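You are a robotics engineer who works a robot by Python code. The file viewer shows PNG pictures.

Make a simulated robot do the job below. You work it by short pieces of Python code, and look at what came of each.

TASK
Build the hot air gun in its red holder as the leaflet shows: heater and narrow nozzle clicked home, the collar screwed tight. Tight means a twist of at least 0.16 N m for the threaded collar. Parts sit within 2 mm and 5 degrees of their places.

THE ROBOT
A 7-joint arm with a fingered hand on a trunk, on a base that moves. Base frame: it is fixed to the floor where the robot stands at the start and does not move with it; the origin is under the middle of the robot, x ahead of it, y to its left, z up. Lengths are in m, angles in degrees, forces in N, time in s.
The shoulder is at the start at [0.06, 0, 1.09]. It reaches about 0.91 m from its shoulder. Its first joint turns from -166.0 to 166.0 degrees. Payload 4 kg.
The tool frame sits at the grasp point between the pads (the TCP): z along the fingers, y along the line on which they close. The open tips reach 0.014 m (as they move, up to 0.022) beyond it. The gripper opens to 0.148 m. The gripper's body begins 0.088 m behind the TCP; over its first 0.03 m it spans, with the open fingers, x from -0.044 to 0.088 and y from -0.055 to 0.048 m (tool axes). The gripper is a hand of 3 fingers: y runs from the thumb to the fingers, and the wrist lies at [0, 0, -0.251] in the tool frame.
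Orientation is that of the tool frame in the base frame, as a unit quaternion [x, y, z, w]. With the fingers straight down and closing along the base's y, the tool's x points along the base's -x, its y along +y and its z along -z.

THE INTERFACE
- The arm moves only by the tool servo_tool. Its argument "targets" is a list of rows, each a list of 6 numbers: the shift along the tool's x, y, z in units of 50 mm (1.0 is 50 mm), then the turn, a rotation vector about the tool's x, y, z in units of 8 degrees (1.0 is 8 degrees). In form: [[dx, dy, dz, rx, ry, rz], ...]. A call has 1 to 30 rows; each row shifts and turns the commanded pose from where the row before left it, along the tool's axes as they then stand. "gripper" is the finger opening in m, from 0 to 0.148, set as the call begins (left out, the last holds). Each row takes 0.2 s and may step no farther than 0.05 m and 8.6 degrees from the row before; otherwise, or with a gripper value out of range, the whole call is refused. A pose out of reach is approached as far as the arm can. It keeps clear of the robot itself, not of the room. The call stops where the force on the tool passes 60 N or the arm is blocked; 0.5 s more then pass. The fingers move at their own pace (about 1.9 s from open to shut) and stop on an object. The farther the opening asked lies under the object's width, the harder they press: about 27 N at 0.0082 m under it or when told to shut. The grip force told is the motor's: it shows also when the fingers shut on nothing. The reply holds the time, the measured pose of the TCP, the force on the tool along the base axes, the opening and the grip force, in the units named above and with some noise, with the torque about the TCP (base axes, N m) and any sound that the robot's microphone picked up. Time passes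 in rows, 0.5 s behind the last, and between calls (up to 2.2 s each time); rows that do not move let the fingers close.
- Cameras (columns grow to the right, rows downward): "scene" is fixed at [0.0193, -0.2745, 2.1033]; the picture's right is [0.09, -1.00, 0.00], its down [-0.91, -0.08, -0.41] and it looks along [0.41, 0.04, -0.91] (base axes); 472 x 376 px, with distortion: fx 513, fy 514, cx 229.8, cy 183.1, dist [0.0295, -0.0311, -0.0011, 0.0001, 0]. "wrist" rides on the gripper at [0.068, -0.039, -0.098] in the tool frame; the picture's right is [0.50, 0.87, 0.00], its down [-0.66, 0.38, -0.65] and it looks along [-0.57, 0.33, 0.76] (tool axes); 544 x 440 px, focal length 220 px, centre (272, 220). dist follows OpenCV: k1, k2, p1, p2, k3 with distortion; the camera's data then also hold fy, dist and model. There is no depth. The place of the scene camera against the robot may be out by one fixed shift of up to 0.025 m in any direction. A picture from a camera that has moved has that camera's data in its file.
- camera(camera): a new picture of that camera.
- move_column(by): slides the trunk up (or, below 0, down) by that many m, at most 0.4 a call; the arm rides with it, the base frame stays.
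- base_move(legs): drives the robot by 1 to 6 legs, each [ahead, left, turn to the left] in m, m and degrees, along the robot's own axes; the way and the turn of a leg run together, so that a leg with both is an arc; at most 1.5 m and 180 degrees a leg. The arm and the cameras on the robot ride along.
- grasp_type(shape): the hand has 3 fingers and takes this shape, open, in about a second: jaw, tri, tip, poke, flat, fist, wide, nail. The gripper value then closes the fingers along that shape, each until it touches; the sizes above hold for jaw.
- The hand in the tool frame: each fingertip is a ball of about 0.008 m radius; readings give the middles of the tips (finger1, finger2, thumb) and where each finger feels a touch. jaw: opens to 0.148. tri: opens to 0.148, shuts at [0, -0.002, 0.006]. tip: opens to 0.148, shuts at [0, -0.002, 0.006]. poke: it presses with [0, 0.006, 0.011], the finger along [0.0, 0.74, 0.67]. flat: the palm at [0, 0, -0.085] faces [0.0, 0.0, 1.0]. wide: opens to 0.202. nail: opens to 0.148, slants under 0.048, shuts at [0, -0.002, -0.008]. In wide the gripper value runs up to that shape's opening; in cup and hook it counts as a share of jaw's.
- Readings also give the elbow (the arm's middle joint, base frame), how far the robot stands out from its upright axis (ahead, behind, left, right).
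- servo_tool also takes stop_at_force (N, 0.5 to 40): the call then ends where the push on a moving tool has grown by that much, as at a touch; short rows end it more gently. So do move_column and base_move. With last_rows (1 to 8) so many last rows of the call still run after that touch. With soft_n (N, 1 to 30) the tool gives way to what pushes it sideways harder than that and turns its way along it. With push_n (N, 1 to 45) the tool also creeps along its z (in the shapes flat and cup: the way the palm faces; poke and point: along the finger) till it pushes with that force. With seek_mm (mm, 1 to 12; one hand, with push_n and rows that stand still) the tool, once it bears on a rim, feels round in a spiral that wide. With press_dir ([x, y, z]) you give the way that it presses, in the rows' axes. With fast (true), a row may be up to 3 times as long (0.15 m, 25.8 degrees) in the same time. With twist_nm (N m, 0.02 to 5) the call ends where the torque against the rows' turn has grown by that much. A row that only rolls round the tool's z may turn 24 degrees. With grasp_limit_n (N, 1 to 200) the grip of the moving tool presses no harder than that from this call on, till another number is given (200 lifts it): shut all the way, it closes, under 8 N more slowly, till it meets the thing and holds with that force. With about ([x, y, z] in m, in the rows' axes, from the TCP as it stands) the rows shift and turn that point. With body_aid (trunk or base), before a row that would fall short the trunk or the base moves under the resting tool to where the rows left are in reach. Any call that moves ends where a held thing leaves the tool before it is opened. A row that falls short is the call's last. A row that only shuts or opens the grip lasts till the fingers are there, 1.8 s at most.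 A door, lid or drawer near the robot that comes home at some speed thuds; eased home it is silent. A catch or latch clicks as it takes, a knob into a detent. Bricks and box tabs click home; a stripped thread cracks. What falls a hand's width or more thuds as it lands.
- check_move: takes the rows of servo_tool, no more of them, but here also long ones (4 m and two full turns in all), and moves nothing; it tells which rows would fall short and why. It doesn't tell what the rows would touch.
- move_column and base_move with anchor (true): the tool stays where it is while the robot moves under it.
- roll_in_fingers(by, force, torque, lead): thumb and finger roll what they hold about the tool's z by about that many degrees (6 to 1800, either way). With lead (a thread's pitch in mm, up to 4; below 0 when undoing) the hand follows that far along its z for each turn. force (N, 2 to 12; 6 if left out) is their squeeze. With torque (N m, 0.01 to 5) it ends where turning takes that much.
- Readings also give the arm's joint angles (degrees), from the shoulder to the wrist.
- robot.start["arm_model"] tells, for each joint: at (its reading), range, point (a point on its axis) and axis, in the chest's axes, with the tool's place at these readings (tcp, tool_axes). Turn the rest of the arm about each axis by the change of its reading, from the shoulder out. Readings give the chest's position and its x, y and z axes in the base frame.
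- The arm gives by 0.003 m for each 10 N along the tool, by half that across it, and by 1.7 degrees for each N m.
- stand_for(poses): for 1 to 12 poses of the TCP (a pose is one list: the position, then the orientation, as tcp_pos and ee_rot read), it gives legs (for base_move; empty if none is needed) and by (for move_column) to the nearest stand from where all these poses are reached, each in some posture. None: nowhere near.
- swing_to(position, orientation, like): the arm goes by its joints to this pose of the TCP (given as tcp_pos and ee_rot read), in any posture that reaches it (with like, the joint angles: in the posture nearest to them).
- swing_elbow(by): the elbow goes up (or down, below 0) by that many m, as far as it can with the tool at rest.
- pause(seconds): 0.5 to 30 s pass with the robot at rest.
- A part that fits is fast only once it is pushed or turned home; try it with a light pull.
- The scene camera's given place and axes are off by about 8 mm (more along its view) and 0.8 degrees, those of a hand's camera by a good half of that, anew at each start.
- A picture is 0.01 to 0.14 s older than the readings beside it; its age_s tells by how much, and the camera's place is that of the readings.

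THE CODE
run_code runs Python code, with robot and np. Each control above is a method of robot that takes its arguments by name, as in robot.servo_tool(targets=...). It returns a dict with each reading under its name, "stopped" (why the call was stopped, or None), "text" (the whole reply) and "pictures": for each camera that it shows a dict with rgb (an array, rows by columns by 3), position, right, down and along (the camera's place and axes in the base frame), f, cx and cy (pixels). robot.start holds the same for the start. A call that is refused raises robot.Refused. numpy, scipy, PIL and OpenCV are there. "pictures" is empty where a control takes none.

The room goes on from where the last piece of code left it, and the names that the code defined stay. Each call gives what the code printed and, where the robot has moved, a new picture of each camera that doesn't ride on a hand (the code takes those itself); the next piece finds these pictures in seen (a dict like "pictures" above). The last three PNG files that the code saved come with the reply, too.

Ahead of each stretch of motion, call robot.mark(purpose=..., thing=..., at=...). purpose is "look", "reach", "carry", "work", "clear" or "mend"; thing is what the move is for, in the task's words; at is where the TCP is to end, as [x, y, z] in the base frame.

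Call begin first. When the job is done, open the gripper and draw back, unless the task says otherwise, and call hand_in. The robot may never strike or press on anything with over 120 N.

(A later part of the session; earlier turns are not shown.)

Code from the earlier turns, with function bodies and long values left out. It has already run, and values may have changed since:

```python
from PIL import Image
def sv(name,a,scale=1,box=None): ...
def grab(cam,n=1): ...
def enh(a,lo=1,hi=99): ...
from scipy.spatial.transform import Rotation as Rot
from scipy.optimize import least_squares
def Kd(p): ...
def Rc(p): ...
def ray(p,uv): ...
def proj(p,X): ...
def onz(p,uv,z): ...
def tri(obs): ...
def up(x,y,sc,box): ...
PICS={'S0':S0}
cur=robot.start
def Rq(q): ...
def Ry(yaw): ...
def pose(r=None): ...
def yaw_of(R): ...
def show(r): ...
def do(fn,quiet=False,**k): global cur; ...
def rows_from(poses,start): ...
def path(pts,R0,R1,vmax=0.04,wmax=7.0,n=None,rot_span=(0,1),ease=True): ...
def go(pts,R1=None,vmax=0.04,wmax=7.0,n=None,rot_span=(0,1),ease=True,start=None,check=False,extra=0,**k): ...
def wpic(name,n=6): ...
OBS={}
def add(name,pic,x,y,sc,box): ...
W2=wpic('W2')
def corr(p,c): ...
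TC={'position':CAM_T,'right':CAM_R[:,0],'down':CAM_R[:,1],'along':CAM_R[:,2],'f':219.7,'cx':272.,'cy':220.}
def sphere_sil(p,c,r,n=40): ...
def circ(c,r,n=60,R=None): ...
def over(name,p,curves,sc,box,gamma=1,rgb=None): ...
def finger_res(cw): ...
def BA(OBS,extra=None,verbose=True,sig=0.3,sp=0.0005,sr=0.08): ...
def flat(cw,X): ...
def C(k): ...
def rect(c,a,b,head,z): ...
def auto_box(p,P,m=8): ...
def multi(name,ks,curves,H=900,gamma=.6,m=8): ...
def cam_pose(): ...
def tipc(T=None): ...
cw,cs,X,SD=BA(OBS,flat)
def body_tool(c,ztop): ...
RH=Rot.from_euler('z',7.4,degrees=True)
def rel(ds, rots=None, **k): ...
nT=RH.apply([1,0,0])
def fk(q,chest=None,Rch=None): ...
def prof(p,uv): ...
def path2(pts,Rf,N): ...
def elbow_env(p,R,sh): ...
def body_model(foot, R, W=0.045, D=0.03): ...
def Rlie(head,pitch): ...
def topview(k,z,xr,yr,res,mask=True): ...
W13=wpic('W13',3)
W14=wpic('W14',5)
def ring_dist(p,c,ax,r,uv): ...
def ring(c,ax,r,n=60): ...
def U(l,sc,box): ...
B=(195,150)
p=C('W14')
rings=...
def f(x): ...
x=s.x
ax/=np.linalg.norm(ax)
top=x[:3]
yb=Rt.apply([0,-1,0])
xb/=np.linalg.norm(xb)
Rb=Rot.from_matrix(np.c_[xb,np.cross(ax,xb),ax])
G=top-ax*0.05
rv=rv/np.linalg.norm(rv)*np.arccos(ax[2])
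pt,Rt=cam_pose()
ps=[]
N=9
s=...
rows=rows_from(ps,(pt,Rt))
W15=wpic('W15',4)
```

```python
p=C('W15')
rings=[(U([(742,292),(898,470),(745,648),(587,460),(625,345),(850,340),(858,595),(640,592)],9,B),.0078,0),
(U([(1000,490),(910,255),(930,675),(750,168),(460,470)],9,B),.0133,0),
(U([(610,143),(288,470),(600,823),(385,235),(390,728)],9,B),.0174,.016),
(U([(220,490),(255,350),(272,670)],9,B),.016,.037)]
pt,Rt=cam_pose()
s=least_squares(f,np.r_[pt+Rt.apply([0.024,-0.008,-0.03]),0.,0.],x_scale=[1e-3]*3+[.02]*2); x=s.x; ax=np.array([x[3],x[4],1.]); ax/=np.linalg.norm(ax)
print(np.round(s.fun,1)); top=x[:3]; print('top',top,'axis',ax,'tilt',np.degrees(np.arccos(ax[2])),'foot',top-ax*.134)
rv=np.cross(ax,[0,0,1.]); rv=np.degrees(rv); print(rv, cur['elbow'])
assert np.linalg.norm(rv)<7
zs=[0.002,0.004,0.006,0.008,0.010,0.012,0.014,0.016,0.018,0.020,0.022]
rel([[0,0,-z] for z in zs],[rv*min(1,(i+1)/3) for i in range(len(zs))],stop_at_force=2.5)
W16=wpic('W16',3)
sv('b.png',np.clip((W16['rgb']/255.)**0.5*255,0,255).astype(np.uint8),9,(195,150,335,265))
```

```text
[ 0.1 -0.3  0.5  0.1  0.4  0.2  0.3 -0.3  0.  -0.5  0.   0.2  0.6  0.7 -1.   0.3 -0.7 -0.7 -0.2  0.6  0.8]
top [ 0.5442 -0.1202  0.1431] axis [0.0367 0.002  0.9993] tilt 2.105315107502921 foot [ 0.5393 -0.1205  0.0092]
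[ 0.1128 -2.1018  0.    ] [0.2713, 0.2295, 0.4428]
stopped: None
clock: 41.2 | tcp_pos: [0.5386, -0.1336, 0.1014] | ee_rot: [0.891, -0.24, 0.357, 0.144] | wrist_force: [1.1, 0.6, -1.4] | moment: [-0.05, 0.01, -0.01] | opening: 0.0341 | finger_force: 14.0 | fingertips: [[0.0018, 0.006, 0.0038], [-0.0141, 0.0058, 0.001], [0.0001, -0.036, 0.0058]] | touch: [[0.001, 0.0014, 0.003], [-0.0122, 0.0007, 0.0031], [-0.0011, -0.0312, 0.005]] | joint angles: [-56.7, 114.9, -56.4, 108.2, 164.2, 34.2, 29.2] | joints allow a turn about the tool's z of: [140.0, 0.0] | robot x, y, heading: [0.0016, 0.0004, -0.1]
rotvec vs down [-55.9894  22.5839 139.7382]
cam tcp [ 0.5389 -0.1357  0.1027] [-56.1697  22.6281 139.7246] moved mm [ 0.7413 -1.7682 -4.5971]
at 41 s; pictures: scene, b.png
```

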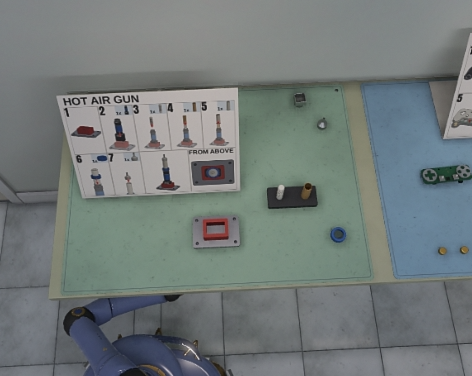

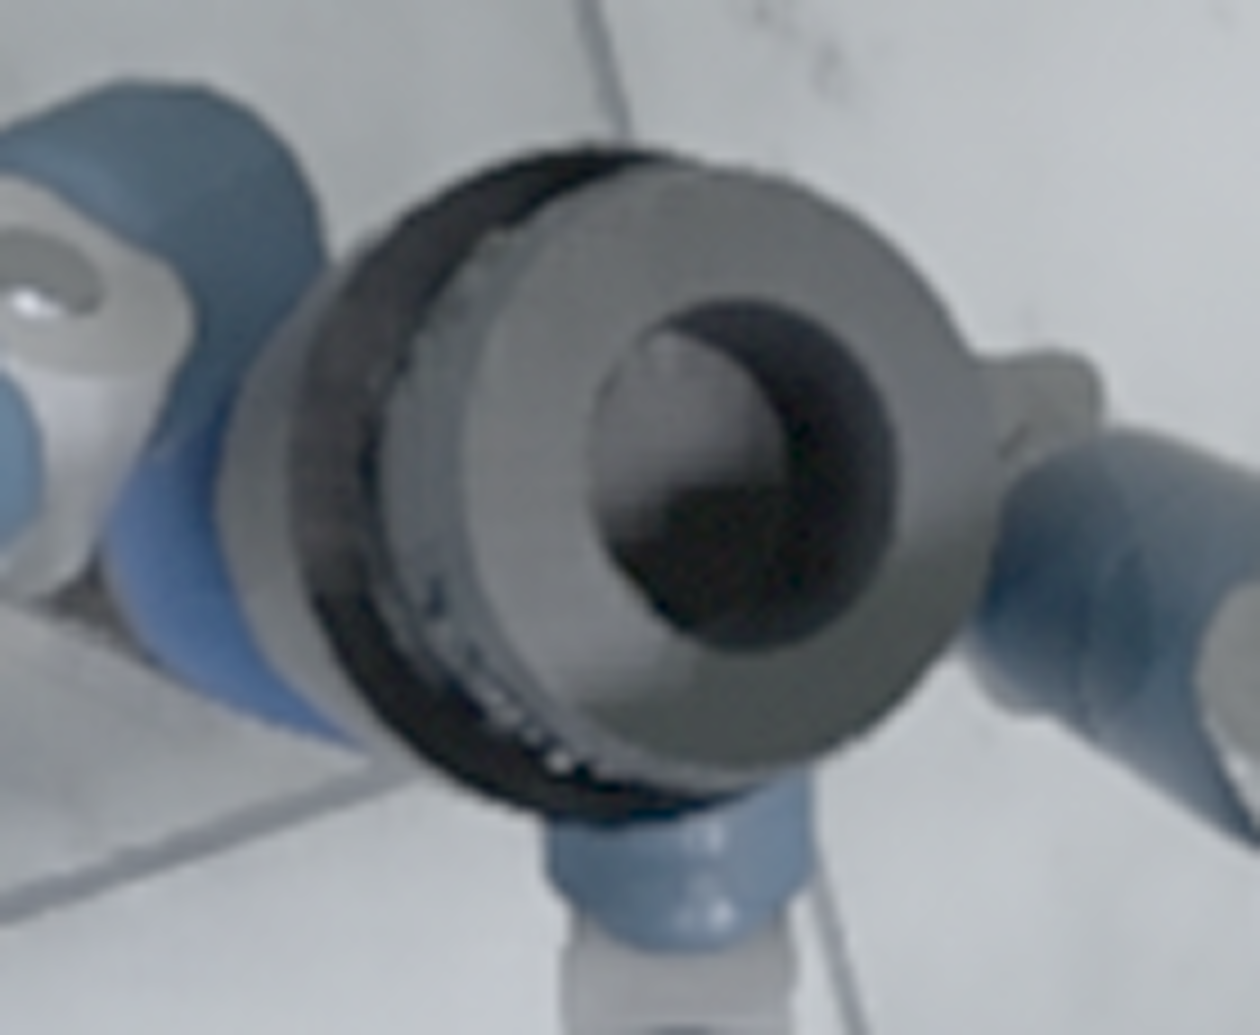

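```python
print(cur['text'])
pt,Rt=cam_pose()
for d in ([0,0,-0.008],[0.03,-0.02,-0.008],[0.06,-0.04,-0.008],[0.06,0,-0.008],[0,-0.06,-0.008]):
    ps=path([pt,pt+np.array(d)*[1,1,0]*.9+1e-6,pt+d],Rt,Rt,0.01)
    print(d,robot.check_move(targets=rows_from(ps,(pt,Rt)))['text'])
print(robot.check_move(targets=[[0]*6])['text'])
print(pt+Rt.apply(np.array(cur['fingertips'])))
```

```text
clock: 41.2
tcp_pos: [0.5386, -0.1336, 0.1014]
ee_rot: [0.891, -0.24, 0.357, 0.144]
wrist_force: [1.1, 0.6, -1.4]
moment: [-0.05, 0.01, -0.01]
opening: 0.0341
finger_force: 14.0
shape: jaw
fingertips: [[0.0018, 0.006, 0.0038], [-0.0141, 0.0058, 0.001], [0.0001, -0.036, 0.0058]]
touch: [[0.001, 0.0014, 0.003], [-0.0122, 0.0007, 0.0031], [-0.0011, -0.0312, 0.005]]
joint angles: [-56.7, 114.9, -56.4, 108.2, 164.2, 34.2, 29.2]
elbow: [0.2489, 0.233, 0.4133]
joints allow a turn about the tool's z of: [140.0, 0.0]
trunk travel left (down, up): [-0.006, 0.584]
robot x, y, heading: [0.0016, 0.0004, -0.1]
stands out: [0.575, 0.285, 0.311, 0.261]
chest position: [0.001, 0.0001, 0.5709]
chest axes: [[1.0, 0.0, -0.0002], [0.0, 1.0, -0.0001], [0.0002, 0.0001, 1.0]]
[0, 0, -0.008] would fall short: row 1 (row 1: the arm would meet the robot's body; short by 0.008 m and 0.0 degrees; another posture of the arm reaches the last pose; with body_aid the robot looks for a place from which the rows are in reach)
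fingertips at the last pose, as now bent (base frame): [[0.539, -0.141, 0.093], [0.528, -0.135, 0.083], [0.562, -0.106, 0.087]]
[0.03, -0.02, -0.008] every row is in reach
fingertips at the last pose, as now bent (base frame): [[0.569, -0.161, 0.093], [0.558, -0.155, 0.083], [0.592, -0.126, 0.087]]
[0.06, -0.04, -0.008] every row is in reach
fingertips at the last pose, as now bent (base frame): [[0.599, -0.181, 0.093], [0.588, -0.175, 0.083], [0.621, -0.146, 0.087]]
[0.06, 0, -0.008] every row is in reach
fingertips at the last pose, as now bent (base frame): [[0.599, -0.141, 0.093], [0.588, -0.135, 0.083], [0.621, -0.106, 0.087]]
[0, -0.06, -0.008] would fall short: row 1, 2, 3, 4, 5, 6, 7, 8, 9 (row 1: the arm would meet the robot's body; short by 0.005 m and 0.0 degrees; another posture of the arm reaches the last pose; with body_aid the robot looks for a place from which the rows are in reach)
fingertips at the last pose, as now bent (base frame): [[0.539, -0.201, 0.093], [0.528, -0.195, 0.083], [0.561, -0.166, 0.087]]
every row is in reach
fingertips at the last pose, as now bent (base frame): [[0.539, -0.141, 0.101], [0.528, -0.135, 0.091], [0.562, -0.106, 0.095]]
[[ 0.539  -0.143   0.1018]
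 [ 0.5275 -0.1365  0.0925]
 [ 0.5614 -0.1078  0.0956]]
at 41 s; pictures: scene
```

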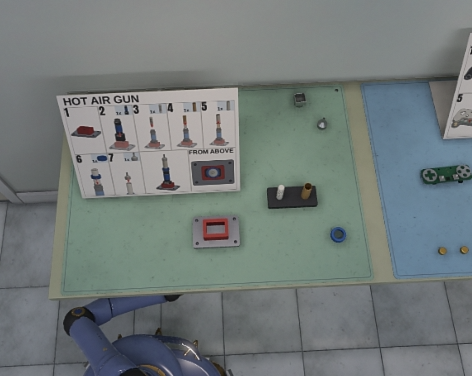

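```python
ds=[[0.005,-0.002,0.002],[0.015,-0.006,0.003],[0.028,-0.011,0.003],[0.037,-0.014,0.002],[0.04,-0.015,0.001]]+[[0.04,-0.015,-z] for z in (0.001,0.003,0.005,0.007,0.009,0.011,0.013)]
pt,Rt=cam_pose(); print(robot.check_move(targets=rows_from([(pt+d,Rt) for d in ds],(pt,Rt)))['text'])
rel(ds,stop_at_force=2.5)
W16=wpic('W16',3)
sv('b.png',np.clip((W16['rgb']/255.)**0.5*255,0,255).astype(np.uint8),9,(195,150,335,265))
```

```text
every row is in reach
fingertips at the last pose, as now bent (base frame): [[0.579, -0.156, 0.088], [0.568, -0.15, 0.079], [0.602, -0.121, 0.082]]
stopped: stopped in row 9: the force on the tool changed by as much as was asked; the commanded pose now lies on the row's line, as far along as the tool got
clock: 44.4 | tcp_pos: [0.579, -0.1496, 0.0982] | ee_rot: [0.891, -0.24, 0.357, 0.144] | wrist_force: [0.6, -0.6, -1.1] | moment: [-0.01, -0.01, -0.01] | opening: 0.0344 | finger_force: 13.8 | fingertips: [[0.0018, 0.006, 0.0038], [-0.0141, 0.0058, 0.001], [0.0001, -0.036, 0.0058]] | touch: [[0.0011, 0.0012, 0.0034], [-0.012, 0.0006, 0.0027], [-0.0019, -0.0315, 0.0052]] | joint angles: [-48.9, 114.2, -59.8, 99.8, 160.0, 31.4, 29.2] | joints allow a turn about the tool's z of: [150.0, -210.0] | robot x, y, heading: [0.0016, 0.0004, -0.1] | stopped in row 9: the force on the tool changed by as much as was asked; the commanded pose now lies on the row's line, as far along as the tool got
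rotvec vs down [-55.9894  22.5839 139.7382]
cam tcp [ 0.5787 -0.151   0.0979] [-56.1489  22.4358 139.7182] moved mm [ 39.7681 -15.3202  -4.7351]
at 44 s; pictures: scene, b.png
```

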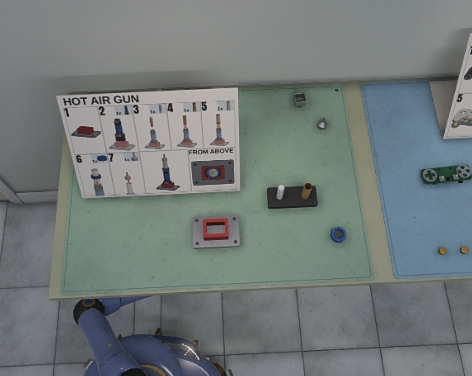

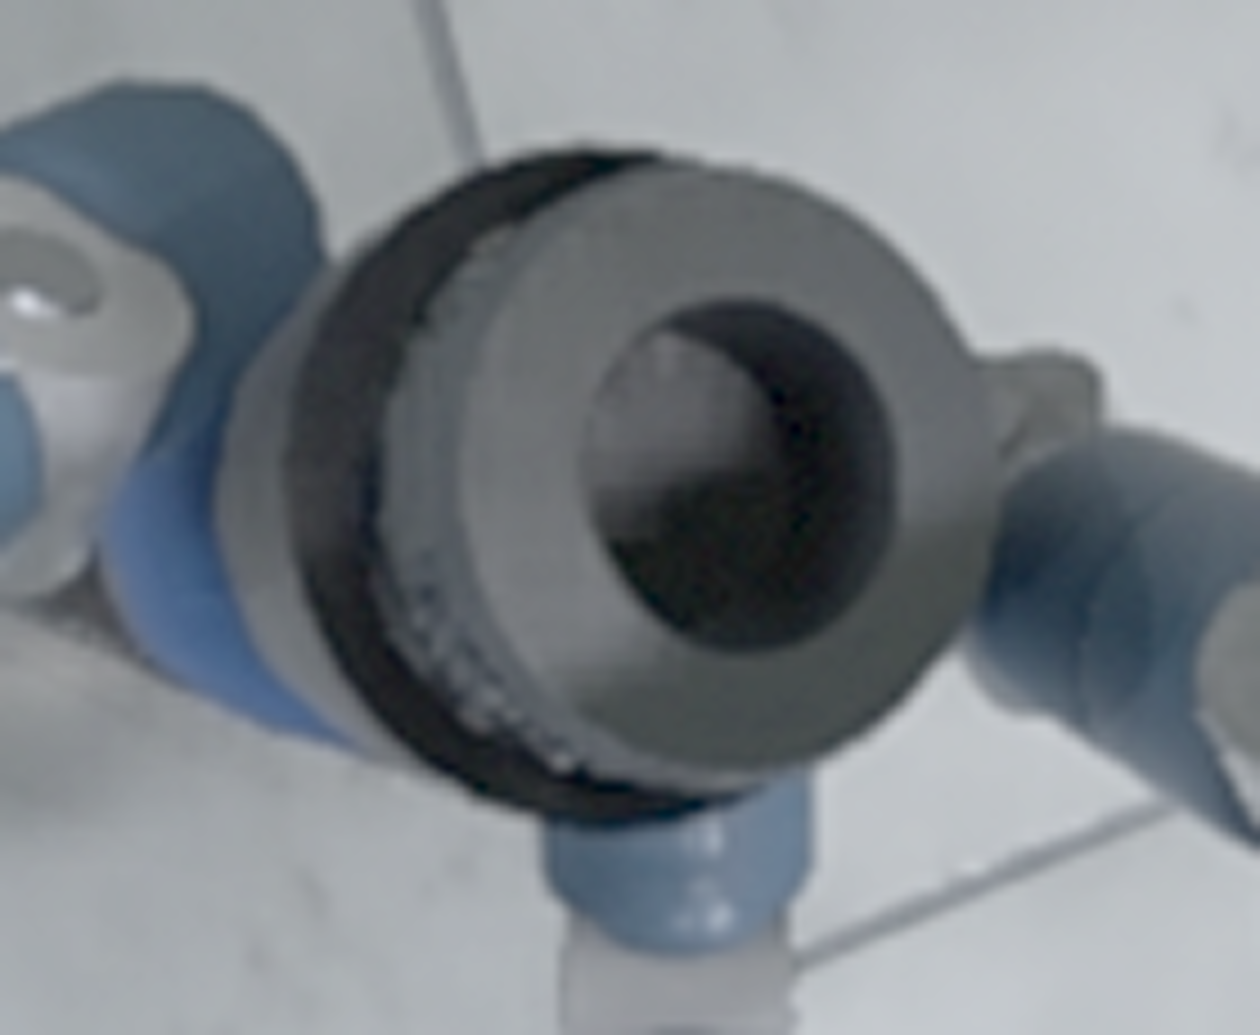

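```python
do('servo_tool',targets=[[0]*6]*3,gripper=0.095)
W17=wpic('W17',3)
sv('a.png',np.clip((W17['rgb']/255.)**0.6*255,0,255).astype(np.uint8),2.5)
sv('b.png',np.clip((W17['rgb']/255.)**0.5*255,0,255).astype(np.uint8),9,(185,150,325,265))
```

```text
stopped: None
clock: 46.4 | tcp_pos: [0.579, -0.1496, 0.0979] | ee_rot: [0.891, -0.24, 0.357, 0.144] | wrist_force: [-0.2, -0.8, 0.1] | mean force: [-0.31, 0.03, -0.21] | moment: [-0.01, -0.01, -0.01] | opening: 0.0963 | finger_force: 0.2 | fingertips: [[0.0481, 0.0279, 0.0063], [-0.0482, 0.0272, 0.0063], [-0.0001, -0.0572, 0.0052]] | joint angles: [-48.9, 114.2, -59.8, 99.8, 160.0, 31.4, 29.2] | joints allow a turn about the tool's z of: [150.0, -210.0] | robot x, y, heading: [0.0016, 0.0004, -0.1]
rotvec vs down [-55.9894  22.5839 139.7382]
at 46 s; pictures: scene, a.png, b.png
```

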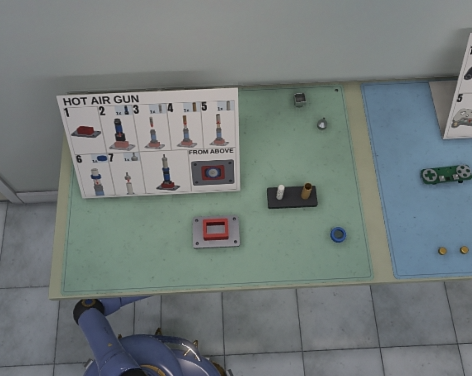

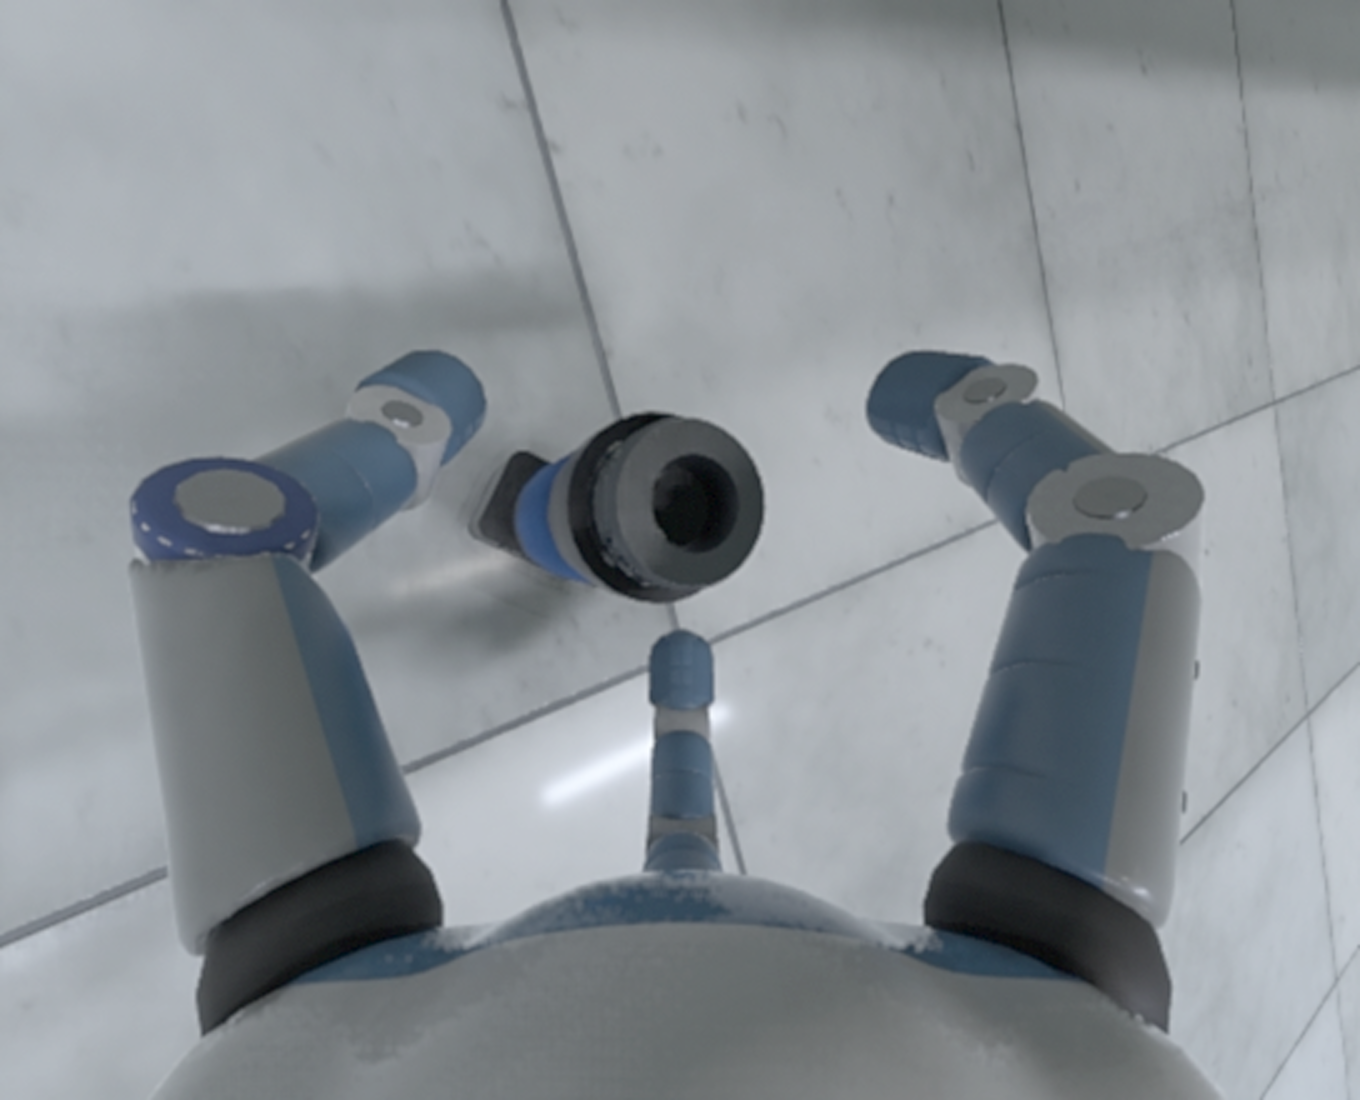

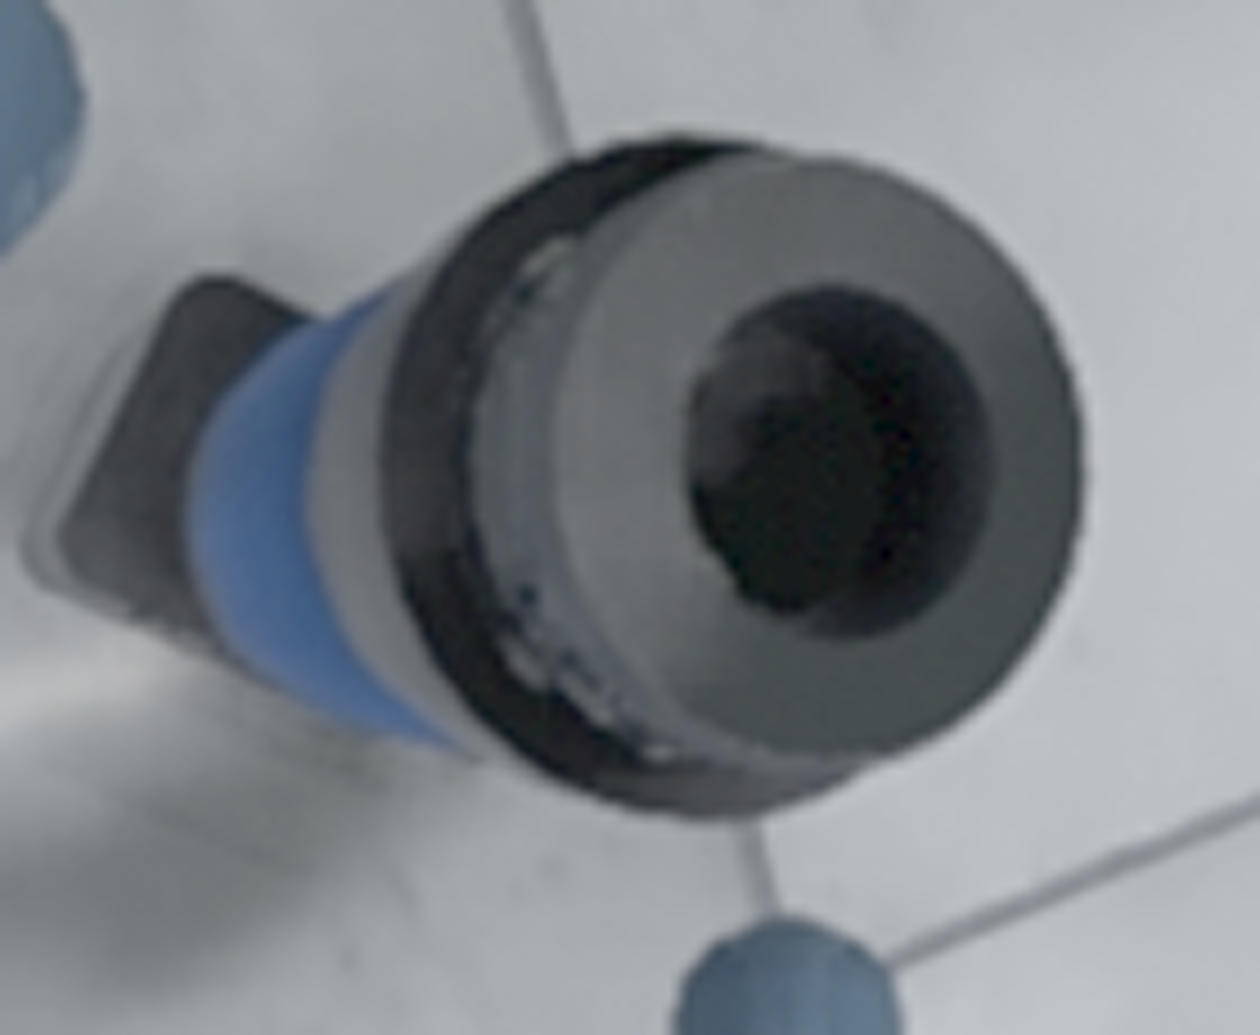

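```python
p=C('W17'); B=(185,150)
top=onz(p,up(836,463,9,B),0.134); print(top)
a=onz(p,up(75,510,9,B),.041); b_=onz(p,up(175,300,9,B),.041); print(a,b_,np.degrees(np.arctan2(*(b_-a)[[1,0]])))
pt,Rt=cam_pose(); tgt=np.array([top[0],top[1],0.092]); R1=Ry(150)
ps=path([pt,tgt],Rt,R1,wmax=6.5); rows=rows_from(ps,(pt,Rt)); print(len(rows),robot.check_move(targets=rows)['text'])
for q,Q in ps:
    T=q+Q.apply(np.array(cur['fingertips'])); print(np.hypot(*(T[:,:2]-top[:2]).T),T[:,2],Q.inv().apply(top-q))
```

```text
[ 0.5838 -0.1371  0.134 ]
[ 0.5882 -0.1145  0.041 ] [ 0.6044 -0.1252  0.041 ] -33.67938538270384
10 every row is in reach
fingertips at the last pose, as now bent (base frame): [[0.611, -0.183, 0.087], [0.529, -0.134, 0.087], [0.612, -0.085, 0.087]]
[0.0579 0.0521 0.0434] [0.1276 0.0623 0.089 ] [ 0.0234 -0.0108 -0.0296]
[0.0585 0.0524 0.0446] [0.1242 0.0638 0.0886] [ 0.0218 -0.0098 -0.0311]
[0.059  0.0528 0.0461] [0.1198 0.066  0.0882] [ 0.0196 -0.0085 -0.033 ]
[0.0593 0.0534 0.0478] [0.1145 0.0687 0.0878] [ 0.017 -0.007 -0.035]
[0.0594 0.0541 0.0497] [0.1087 0.0718 0.0874] [ 0.0138 -0.0055 -0.0369]
[0.059  0.0547 0.0517] [0.1028 0.0752 0.0872] [ 0.0105 -0.004  -0.0387]
[0.0583 0.0551 0.0535] [0.0971 0.0786 0.087 ] [ 0.0072 -0.0027 -0.04  ]
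[0.0573 0.0553 0.0551] [0.0921 0.0817 0.0869] [ 0.0041 -0.0015 -0.041 ]
[0.0563 0.0554 0.0564] [0.0882 0.0841 0.0868] [ 0.0016 -0.0006 -0.0417]
[0.0556 0.0553 0.0572] [0.0857 0.0857 0.0868] [-0.     0.    -0.042]
at 46 s; pictures: scene
```

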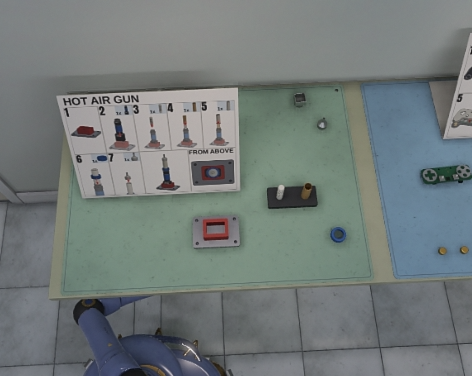

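```python
ps=path([pt,tgt],Rt,R1,n=12); do('servo_tool',targets=rows_from(ps,(pt,Rt)))
W18=wpic('W18',4); pt,Rt=cam_pose(); print(pt,yaw_of(Rt),cur['elbow'])
def Rup(head): return Rot.from_euler('z',head,degrees=True)
def body_model(foot,R,W=.045,D=.0295):
    cv=[rect((0,0),D,W,0,0),rect((0,0),D,W,0,.041),circ([0,0,.055],.016),circ([0,0,.097],.016),circ([0,0,.118],.0175),circ([0,0,.134],.0133),circ([0,0,.134],.0077)]
    return [R.apply(c)+foot for c in cv]
over('a.png',C('W18'),body_model(np.array([top[0],top[1],0]),Rup(-33.7)),6,(180,110,364,300),.5)
```

```text
stopped: None
clock: 49.2 | tcp_pos: [0.5833, -0.135, 0.0925] | ee_rot: [0.966, -0.259, 0.0, 0.002] | wrist_force: [0.3, 0.4, -0.3] | moment: [-0.01, -0.03, -0.01] | opening: 0.0955 | finger_force: 0.0 | fingertips: [[0.0481, 0.0279, 0.0063], [-0.0474, 0.0281, 0.0058], [-0.0005, -0.0559, 0.006]] | joint angles: [-15.6, 96.1, -56.9, 68.1, 82.6, 57.1, 68.0] | joints allow a turn about the tool's z of: [100.0, -240.0] | robot x, y, heading: [0.0016, 0.0004, -0.1]
rotvec vs down [ -0.       0.3105 149.9819]
[ 0.584  -0.1354  0.0936] [  0.0572   0.3709 149.9823] [0.39, 0.0575, 0.5159]
at 49 s; pictures: scene, a.png
```

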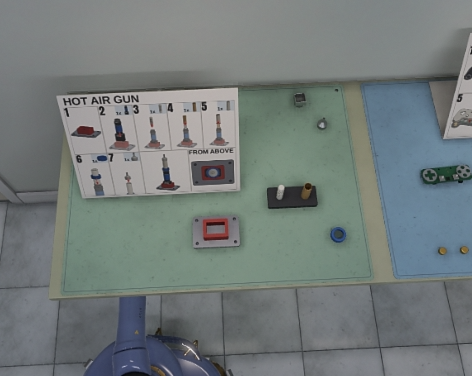

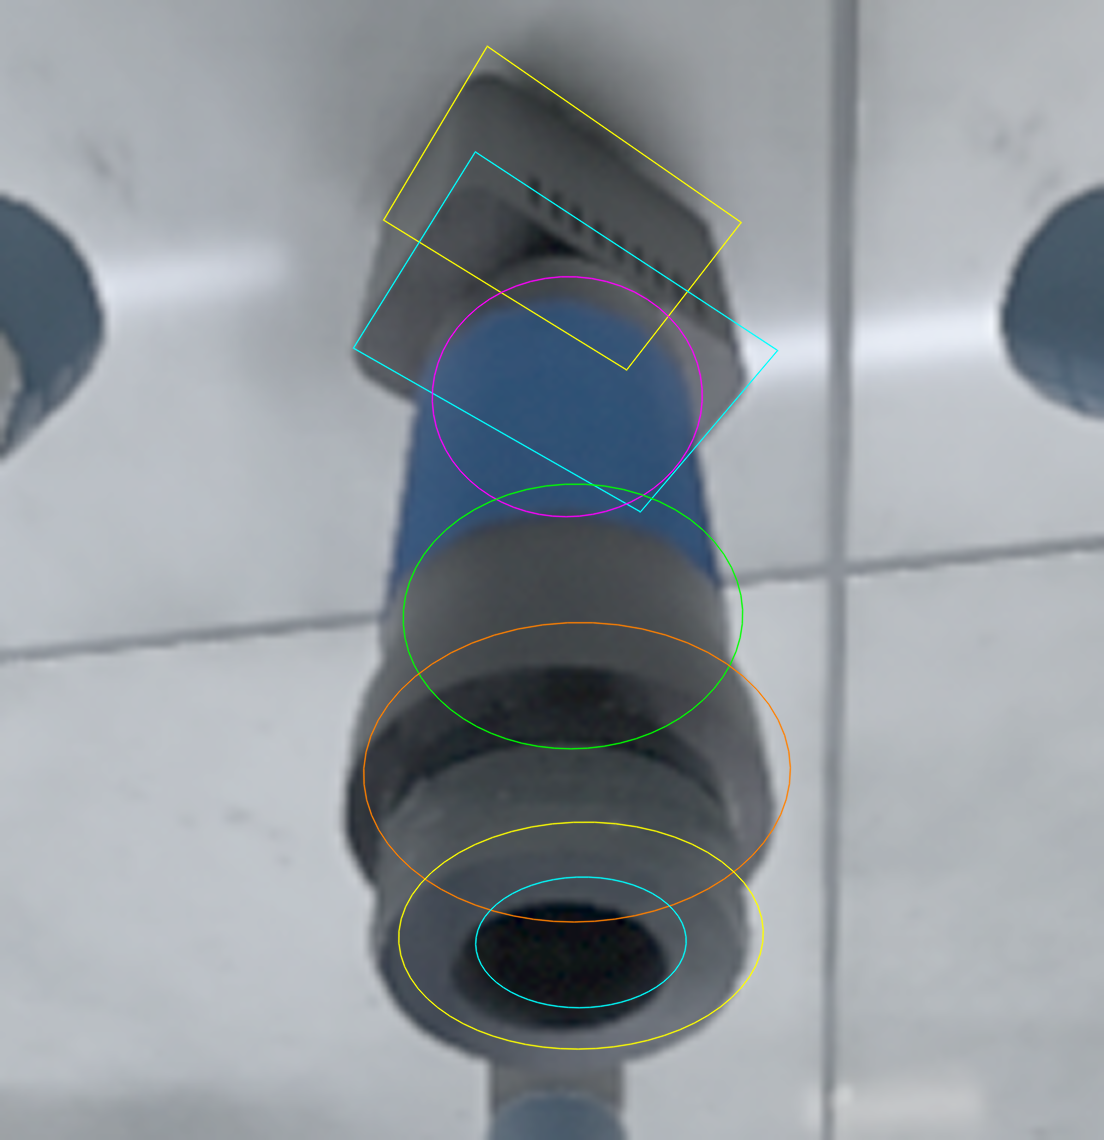

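```python
ks=['W10','W11','W13','W15','W17','W18']
A=[np.clip(((topview(k,0.0,(0.38,0.80),(-0.36,0.12),0.0008,mask=False)/255.)-.35)*2.2*255,0,255).astype(np.uint8) for k in ks]
Image.fromarray(np.vstack([np.hstack(A[:3]),np.hstack(A[3:])])).save('a.png')
```

```text
at 49 s; pictures: a.png
```

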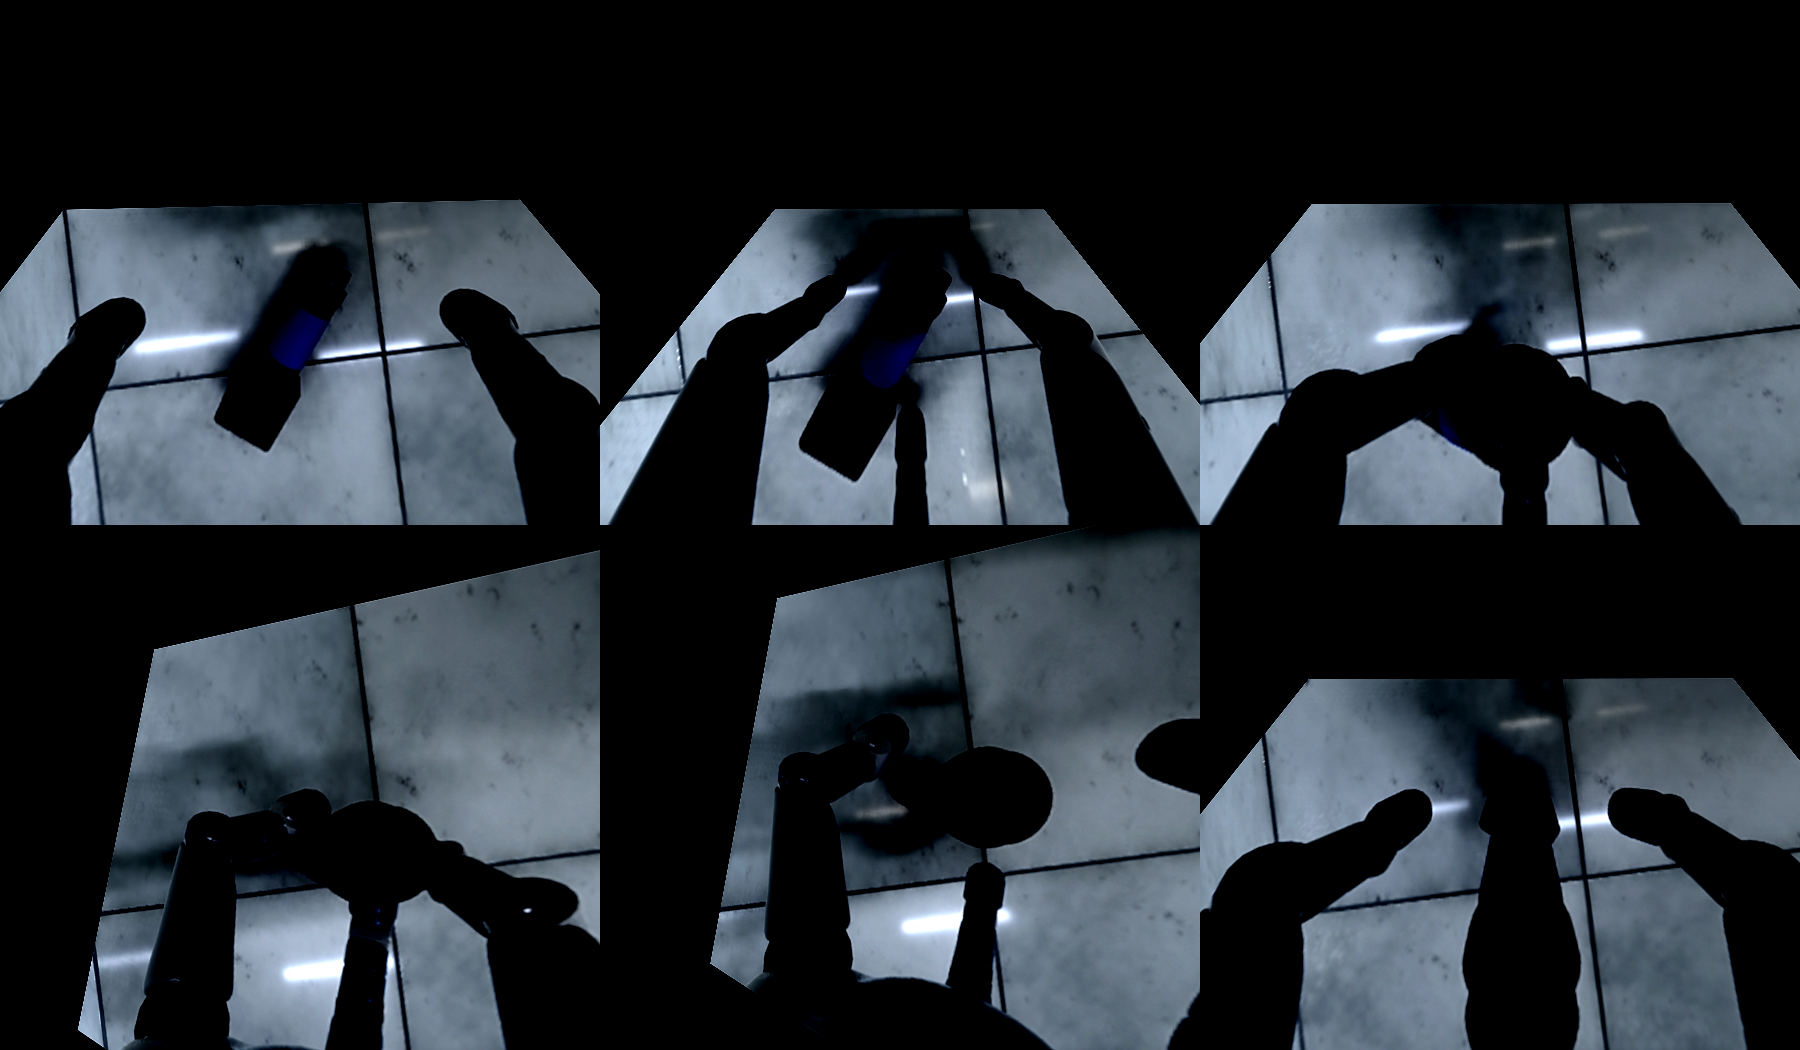

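```python
from scipy.ndimage import map_coordinates, gaussian_filter
tT=RH.apply([0,1,0])
X0=np.array([0.80-352*0.0008,0.12-385*0.0008,0]); n0,t0=X0@nT,X0@tT; print(n0,t0)
LINES=[(0,n0+0.3*i) for i in (-2,-1,0)]+[(1,t0+0.3*i) for i in (-3,-2,-1,0)]+[(1,t0+0.24),(1,t0+0.34)]
def ridge_pts(k,ln,hw=6):
    p=C(k); g=p['rgb'].astype(float).mean(2); sat=p['rgb'][...,2].astype(float)-p['rgb'][...,0]
    s=np.arange(-1.2,0.85,0.012); P=np.outer(s,tT if ln[0]==0 else nT)+ln[1]*(nT if ln[0]==0 else tT)
    c=(P-p['position'])@Rc(p); ok=(c[:,2]>0.05)&(np.linalg.norm(c,axis=1)<(1.3 if k=='W8' else 0.7)); P=P[ok]; out=[]
    if len(P)<3: return out
    uv=proj(p,P); d=np.gradient(uv,axis=0); d/=np.linalg.norm(d,axis=1)[:,None]
    o=np.arange(-hw-5,hw+5.01,.25)
    for q,e in zip(uv,d):
        if not(14<q[0]<530 and 14<q[1]<345): continue
        nn=np.array([-e[1],e[0]]); S=q+o[:,None,None]*nn+np.arange(-2,2.1)[None,:,None]*e
        pr=map_coordinates(g,[S[...,1],S[...,0]],order=3).mean(1); st=map_coordinates(sat,[S[...,1],S[...,0]],order=1).mean(1)
        i=20+pr[20:-20].argmin(); L,R_=pr[i-20:i-13].mean(),pr[i+14:i+21].mean()
        if min(L,R_)<75 or abs(L-R_)>14 or min(L,R_)-pr[i]<12 or st.max()>22: continue
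        w=np.clip(np.linspace(L,R_,41)-pr[i-20:i+21]-0.25*(min(L,R_)-pr[i]),0,None); out.append(q+nn*(w@o[i-20:i+21])/w.sum())
    return out
FK=['W8','W9','W10','W11','W13','W15','W17','W18']
LP={(k,j):np.array(ridge_pts(k,ln)) for k in FK for j,ln in enumerate(LINES)}; LP={a:v for a,v in LP.items() if len(v)>=3}
print({a:len(v) for a,v in LP.items()})
def line_res(cams,hd,offs):
    R=Rot.from_euler('z',hd); n_,t_=R.apply([1,0,0]),R.apply([0,1,0]); r={}
    for (k,j),uv in LP.items():
        p=cams[k]; dirv,P0=(t_,offs[j]*n_) if LINES[j][0]==0 else (n_,offs[j]*t_)
        l=Rc(p).T@np.cross(P0-p['position'],dirv); l/=np.hypot(l[0],l[1])
        r[(k,j)]=((uv[:,0]-272)*l[0]+(uv[:,1]-220)*l[1]+p['f']*l[2])
    return r
def fit_lines(usef=False,sp=0.0005,sr=0.05,fing=False):
    K=len(FK); L=len(LINES)
    def cams(x):
        c={k:corr(PICS[k],x[:6]+x[8+L+6*i:14+L+6*i]) for i,k in enumerate(FK)}
        for k in c: c[k]['f']=219.7*(1+x[6])
        return c
    def res(x):
        r=line_res(cams(x),x[7],x[8:8+L]); N=x[8+L:].reshape(-1,6)
        return np.r_[np.concatenate([v/0.25/np.sqrt(max(len(v)/4,1)) for v in r.values()]),x[:3]/.005,x[3:6]/.01,x[6]/(0.02 if usef else 1e-5),(x[8:8+L]-[l[1] for l in LINES])/.02,(N[:,:3]/sp).ravel(),(N[:,3:]/np.radians(sr)).ravel(),finger_res(x[:6]) if fing else []]
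    s=least_squares(res,np.r_[cw,0,np.radians(7.4),[l[1] for l in LINES],np.zeros(6*K)],x_scale=1e-3,loss='soft_l1'); x=s.x; sd=np.sqrt(np.diag(np.linalg.inv(s.jac.T@s.jac)))
    print('cost',s.cost,'cw',x[:3]*1e3,sd[:3]*1e3,np.degrees(x[3:6]),np.degrees(sd[3:6]),'f',x[6],sd[6],'hd',np.degrees(x[7]),x[8:8+L])
    for i,k in enumerate(FK): print(k,np.round(x[8+L+6*i:11+L+6*i]*1e3,2),np.round(np.degrees(x[11+L+6*i:14+L+6*i]),2),np.round(np.concatenate([v for a,v in line_res(cams(x),x[7],x[8:8+L]).items() if a[0]==k]).std(),2))
    return x
xl=fit_lines(); xl2=fit_lines(True)
```

```text
0.4898687584228123 -0.25320181579382955
{('W8', 0): 5, ('W8', 1): 40, ('W8', 2): 83, ('W8', 3): 23, ('W8', 4): 19, ('W8', 5): 60, ('W8', 6): 43, ('W8', 7): 37, ('W8', 8): 28, ('W9', 0): 7, ('W9', 1): 36, ('W9', 2): 27, ('W9', 5): 40, ('W9', 6): 30, ('W9', 7): 8, ('W10', 1): 19, ('W10', 2): 19, ('W10', 5): 11, ('W10', 6): 24, ('W10', 7): 16, ('W10', 8): 8, ('W11', 2): 10, ('W11', 6): 14, ('W11', 7): 3, ('W11', 8): 3, ('W13', 1): 19, ('W13', 2): 18, ('W13', 5): 15, ('W13', 6): 19, ('W13', 7): 9, ('W13', 8): 5, ('W15', 1): 15, ('W15', 2): 33, ('W15', 5): 44, ('W15', 6): 12, ('W17', 1): 9, ('W17', 2): 23, ('W17', 5): 16, ('W17', 6): 7, ('W18', 1): 18, ('W18', 2): 19, ('W18', 5): 12, ('W18', 6): 27, ('W18', 7): 12, ('W18', 8): 3}
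cost 50.66078338948774 cw [ 0.1608  2.5827 -4.2584] [0.6097 0.4731 0.6739] [0.5355 0.0503 0.2524] [0.0388 0.0581 0.081 ] f 3.125974033932659e-08 9.999960325481774e-06 hd 6.944948666291944 [-0.1081  0.1919  0.4913 -1.1471 -0.8484 -0.5494 -0.2499 -0.0054  0.0992]
W8 [ 0.09  0.25 -0.03] [-0.1   0.01  0.04] 0.34
W9 [-0.36 -0.17  0.19] [ 0.   -0.01  0.01] 0.16
W10 [-0.    0.26 -1.18] [ 0.02  0.02 -0.09] 0.14
W11 [ 0.62 -0.35  0.3 ] [0.01 0.06 0.01] 0.09
W13 [ 0.08 -0.36  0.54] [ 0.   -0.04 -0.04] 0.18
W15 [-0.53 -0.12 -0.59] [0.01 0.02 0.02] 0.14
W17 [-0.16  0.53 -0.42] [0.02 0.   0.03] 0.14
W18 [0.29 0.06 0.51] [-0.02 -0.08 -0.02] 0.17
cost 50.448062902546326 cw [ 0.2256  2.3944 -4.4779] [0.6169 0.5524 0.7758] [0.5057 0.0473 0.2584] [0.0591 0.0586 0.0816] f 0.0013541263890763258 0.0020591542431951243 hd 6.937018923362132 [-0.1077  0.1922  0.4914 -1.1463 -0.8479 -0.5491 -0.2498 -0.0056  0.099 ]
W8 [ 0.08  0.21 -0.08] [-0.07  0.01  0.03] 0.34
W9 [-0.37 -0.14  0.26] [-0.   -0.01  0.01] 0.15
W10 [ 0.03  0.23 -1.16] [ 0.02  0.02 -0.09] 0.14
W11 [ 0.63 -0.3   0.37] [0.01 0.06 0.01] 0.09
W13 [ 0.1  -0.37  0.56] [ 0.   -0.04 -0.04] 0.18
W15 [-0.57 -0.12 -0.71] [0.01 0.02 0.02] 0.14
W17 [-0.2   0.53 -0.53] [0.02 0.01 0.03] 0.14
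W18 [0.31 0.06 0.55] [-0.02 -0.08 -0.02] 0.17
at 49 s; pictures: none, as the robot has not moved
```

```python
def fit_lines2(sp=0.0005,sr=0.05):
    K=len(FK); L=len(LINES)
    def cams(x):
        c={k:corr(PICS[k],x[:6]+x[8+L+6*i:14+L+6*i]) for i,k in enumerate(FK)}
        for k in c: c[k]['position']=c[k]['position']-[0,0,x[6]]
        return c
    def res(x):
        r=line_res(cams(x),x[7],x[8:8+L]); N=x[8+L:].reshape(-1,6)
        return np.r_[np.concatenate([v/0.25/np.sqrt(max(len(v)/4,1)) for v in r.values()]),x[:3]/.005,x[3:6]/.01,x[6]/0.01,(x[8:8+L]-[l[1] for l in LINES])/.02,(N[:,:3]/sp).ravel(),(N[:,3:]/np.radians(sr)).ravel()]
    s=least_squares(res,xl,x_scale=1e-3,loss='soft_l1'); x=s.x; sd=np.sqrt(np.diag(np.linalg.inv(s.jac.T@s.jac)))
    print('cost',s.cost,'cw',x[:3]*1e3,sd[:3]*1e3,np.degrees(x[3:6]),np.degrees(sd[3:6]),'floor z',x[6],sd[6]); return x
xl3=fit_lines2()
cw_old=cw.copy()
print(proj(corr(TC,xl[:6]),W2['tips'])-proj(TC,W2['tips']), proj(corr(TC,xl3[:6]),W2['tips'])-proj(TC,W2['tips']))
for nm,c in (('a.png',xl[:6]),):
    T=corr(TC,c); cs_=[sphere_sil(T,t.copy(),0.0095) for t in W2['tips']]
    A=[over(None,T,cs_,8,b,0.7,W2['rgb']) for b in ((80,105,155,180),(390,105,465,180),(235,255,310,330))]
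    Image.fromarray(np.hstack(A)).save(nm)
```

```text
cost 50.34126829404744 cw [ 0.1661  3.046  -4.6168] [0.6148 0.749  0.8055] [0.5407 0.0605 0.2439] [0.0392 0.0607 0.0831] floor z 0.0006690122818032811 0.0008340287597219746
[[-7.2788 -0.1429]
 [-0.1271 -2.2261]
 [ 5.3615  0.9394]] [[-7.807  -0.7337]
 [-0.1846 -2.8577]
 [ 5.7826  0.2785]]
at 49 s; pictures: a.png
```

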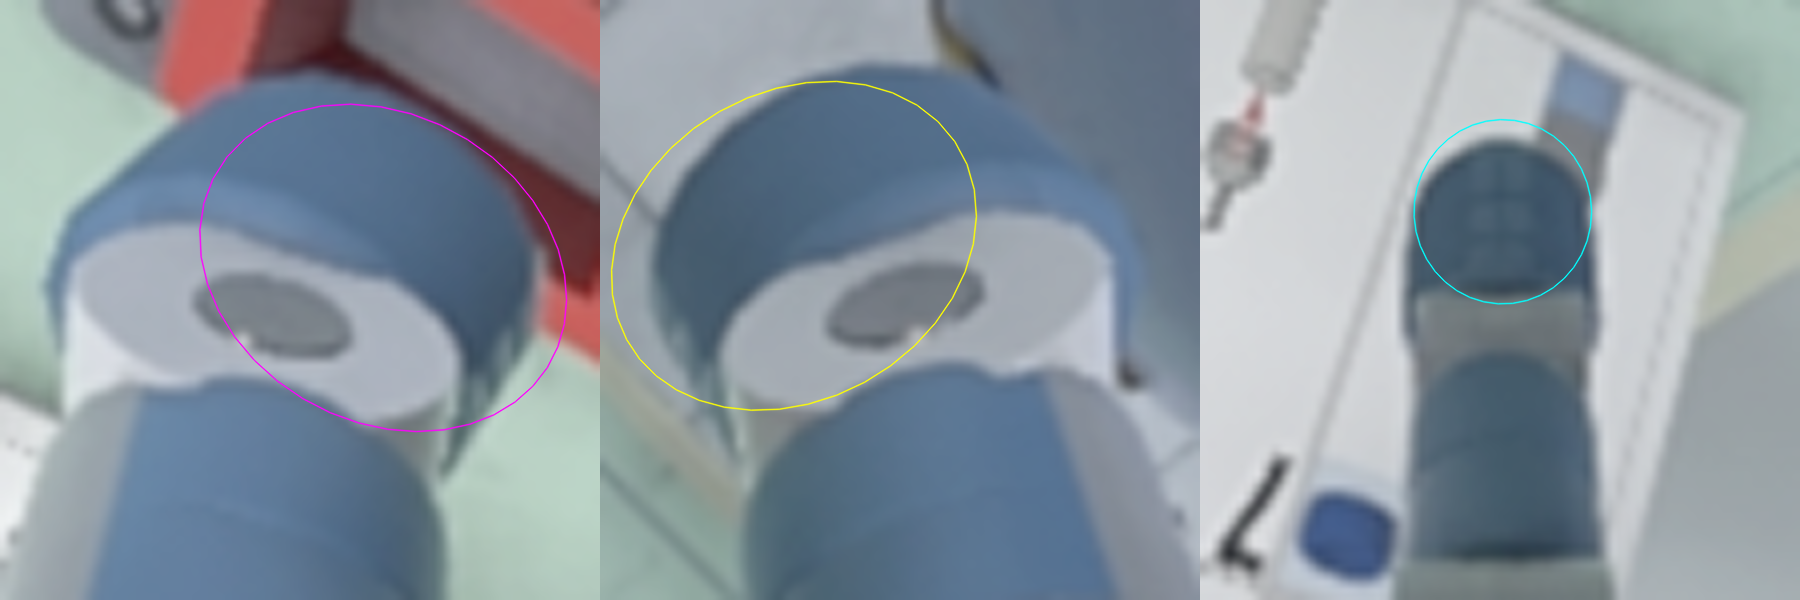

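```python
CW0=xl[:6].copy(); CWS=np.r_[0.0006,0.0005,0.0007,np.radians([.04,.06,.08])]
def finger_res(cw): return (cw-CW0)/CWS
for n,(x,y) in {'sFR':(232,193),'sFL':(881,194),'sBR':(285,572),'sBL':(824,571),'pFR':(396,363),'pFL':(720,363),'pBR':(412,560),'pBL':(704,560)}.items(): add(n,'W6',x,y,6,(180,70))
cw,cs,X,SD=BA(OBS,flat,sr=0.06)
for n in X: print(n,X[n],SD[n]*1e3)
HC=np.mean([X[k] for k in('pFR','pFL','pBL','pBR')],0); HS=np.mean([X[k] for k in('sFR','sFL','sBL','sBR')],0); print(HC,HS)
d=X['sFL']+X['sBL']-X['sFR']-X['sBR']; print(np.degrees(np.arctan2(d[1],d[0]))-90)
T_,e=tri([(C('W17'),up(836,463,9,(185,150))),(C('W18'),up(560,965,6,(180,110)))]); print('top',T_,e)
T=corr(TC,cw); cs_=[sphere_sil(T,t.copy(),0.008) for t in W18['tips']]
over('b.png',T,cs_,4,(130,120,410,300),0.7,W18['rgb'])
over('a.png',C('W18'),body_model(np.array([T_[0],T_[1],T_[2]-.134]),Rup(-33.7)),6,(180,110,364,300),.5)
```

```text
cost 23.488250878730774 cw mm [-0.1034  2.4473 -4.3424] [0.538  0.4788 0.6474] deg [0.5199 0.046  0.2202] [0.0387 0.0534 0.0745]
cs mm [-2.7499 -1.8658 37.709 ] deg [-0.8035  0.0126  0.4115]
{'S0': 0.15, 'W0': 0.18, 'W1': 0.25, 'W2': 0.16, 'W3': 0.06, 'W5': 0.14, 'W6': 0.09}
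S0 [0. 0. 0.] [-0.  0. -0.]
W0 [-0.05  0.   -0.04] [-0.01 -0.01 -0.  ]
W1 [ 0.21  0.53 -0.37] [-0.05 -0.   -0.01]
W2 [ 0.1  -0.36  0.1 ] [0.01 0.01 0.02]
W3 [-0.53  0.38  0.05] [-0.02 -0.01 -0.01]
W5 [-0.51 -0.77 -0.04] [ 0.03 -0.02 -0.02]
W6 [0.57 0.03 0.19] [-0.01  0.03 -0.  ]
sFR [ 0.425  -0.2492  0.8107] [0.7467 0.6458 1.1545]
sFL [ 0.4128 -0.1519  0.8107] [0.7197 0.6617 1.1447]
sBR [ 0.4865 -0.2416  0.8107] [0.9227 0.6667 1.1614]
sBL [ 0.4742 -0.1444  0.8107] [0.892  0.7128 1.1614]
btop [ 0.3504 -0.0898  0.9384] [0.7277 0.7834 1.0094]
pFR [ 0.4375 -0.2213  0.8385] [0.7928 0.6317 1.1706]
pFL [ 0.4317 -0.1756  0.8385] [0.7788 0.6509 1.1695]
pBL [ 0.4616 -0.1716  0.8384] [0.8899 0.6711 1.1759]
pBR [ 0.4674 -0.2174  0.8384] [0.9188 0.6692 1.179 ]
[ 0.4495 -0.1965  0.8385] [ 0.4496 -0.1968  0.8107]
7.143598742927509
top [ 0.5836 -0.1355  0.1373] [1.0475901035301359e-05, 1.0475901035303375e-05]
at 49 s; pictures: b.png, a.png
```

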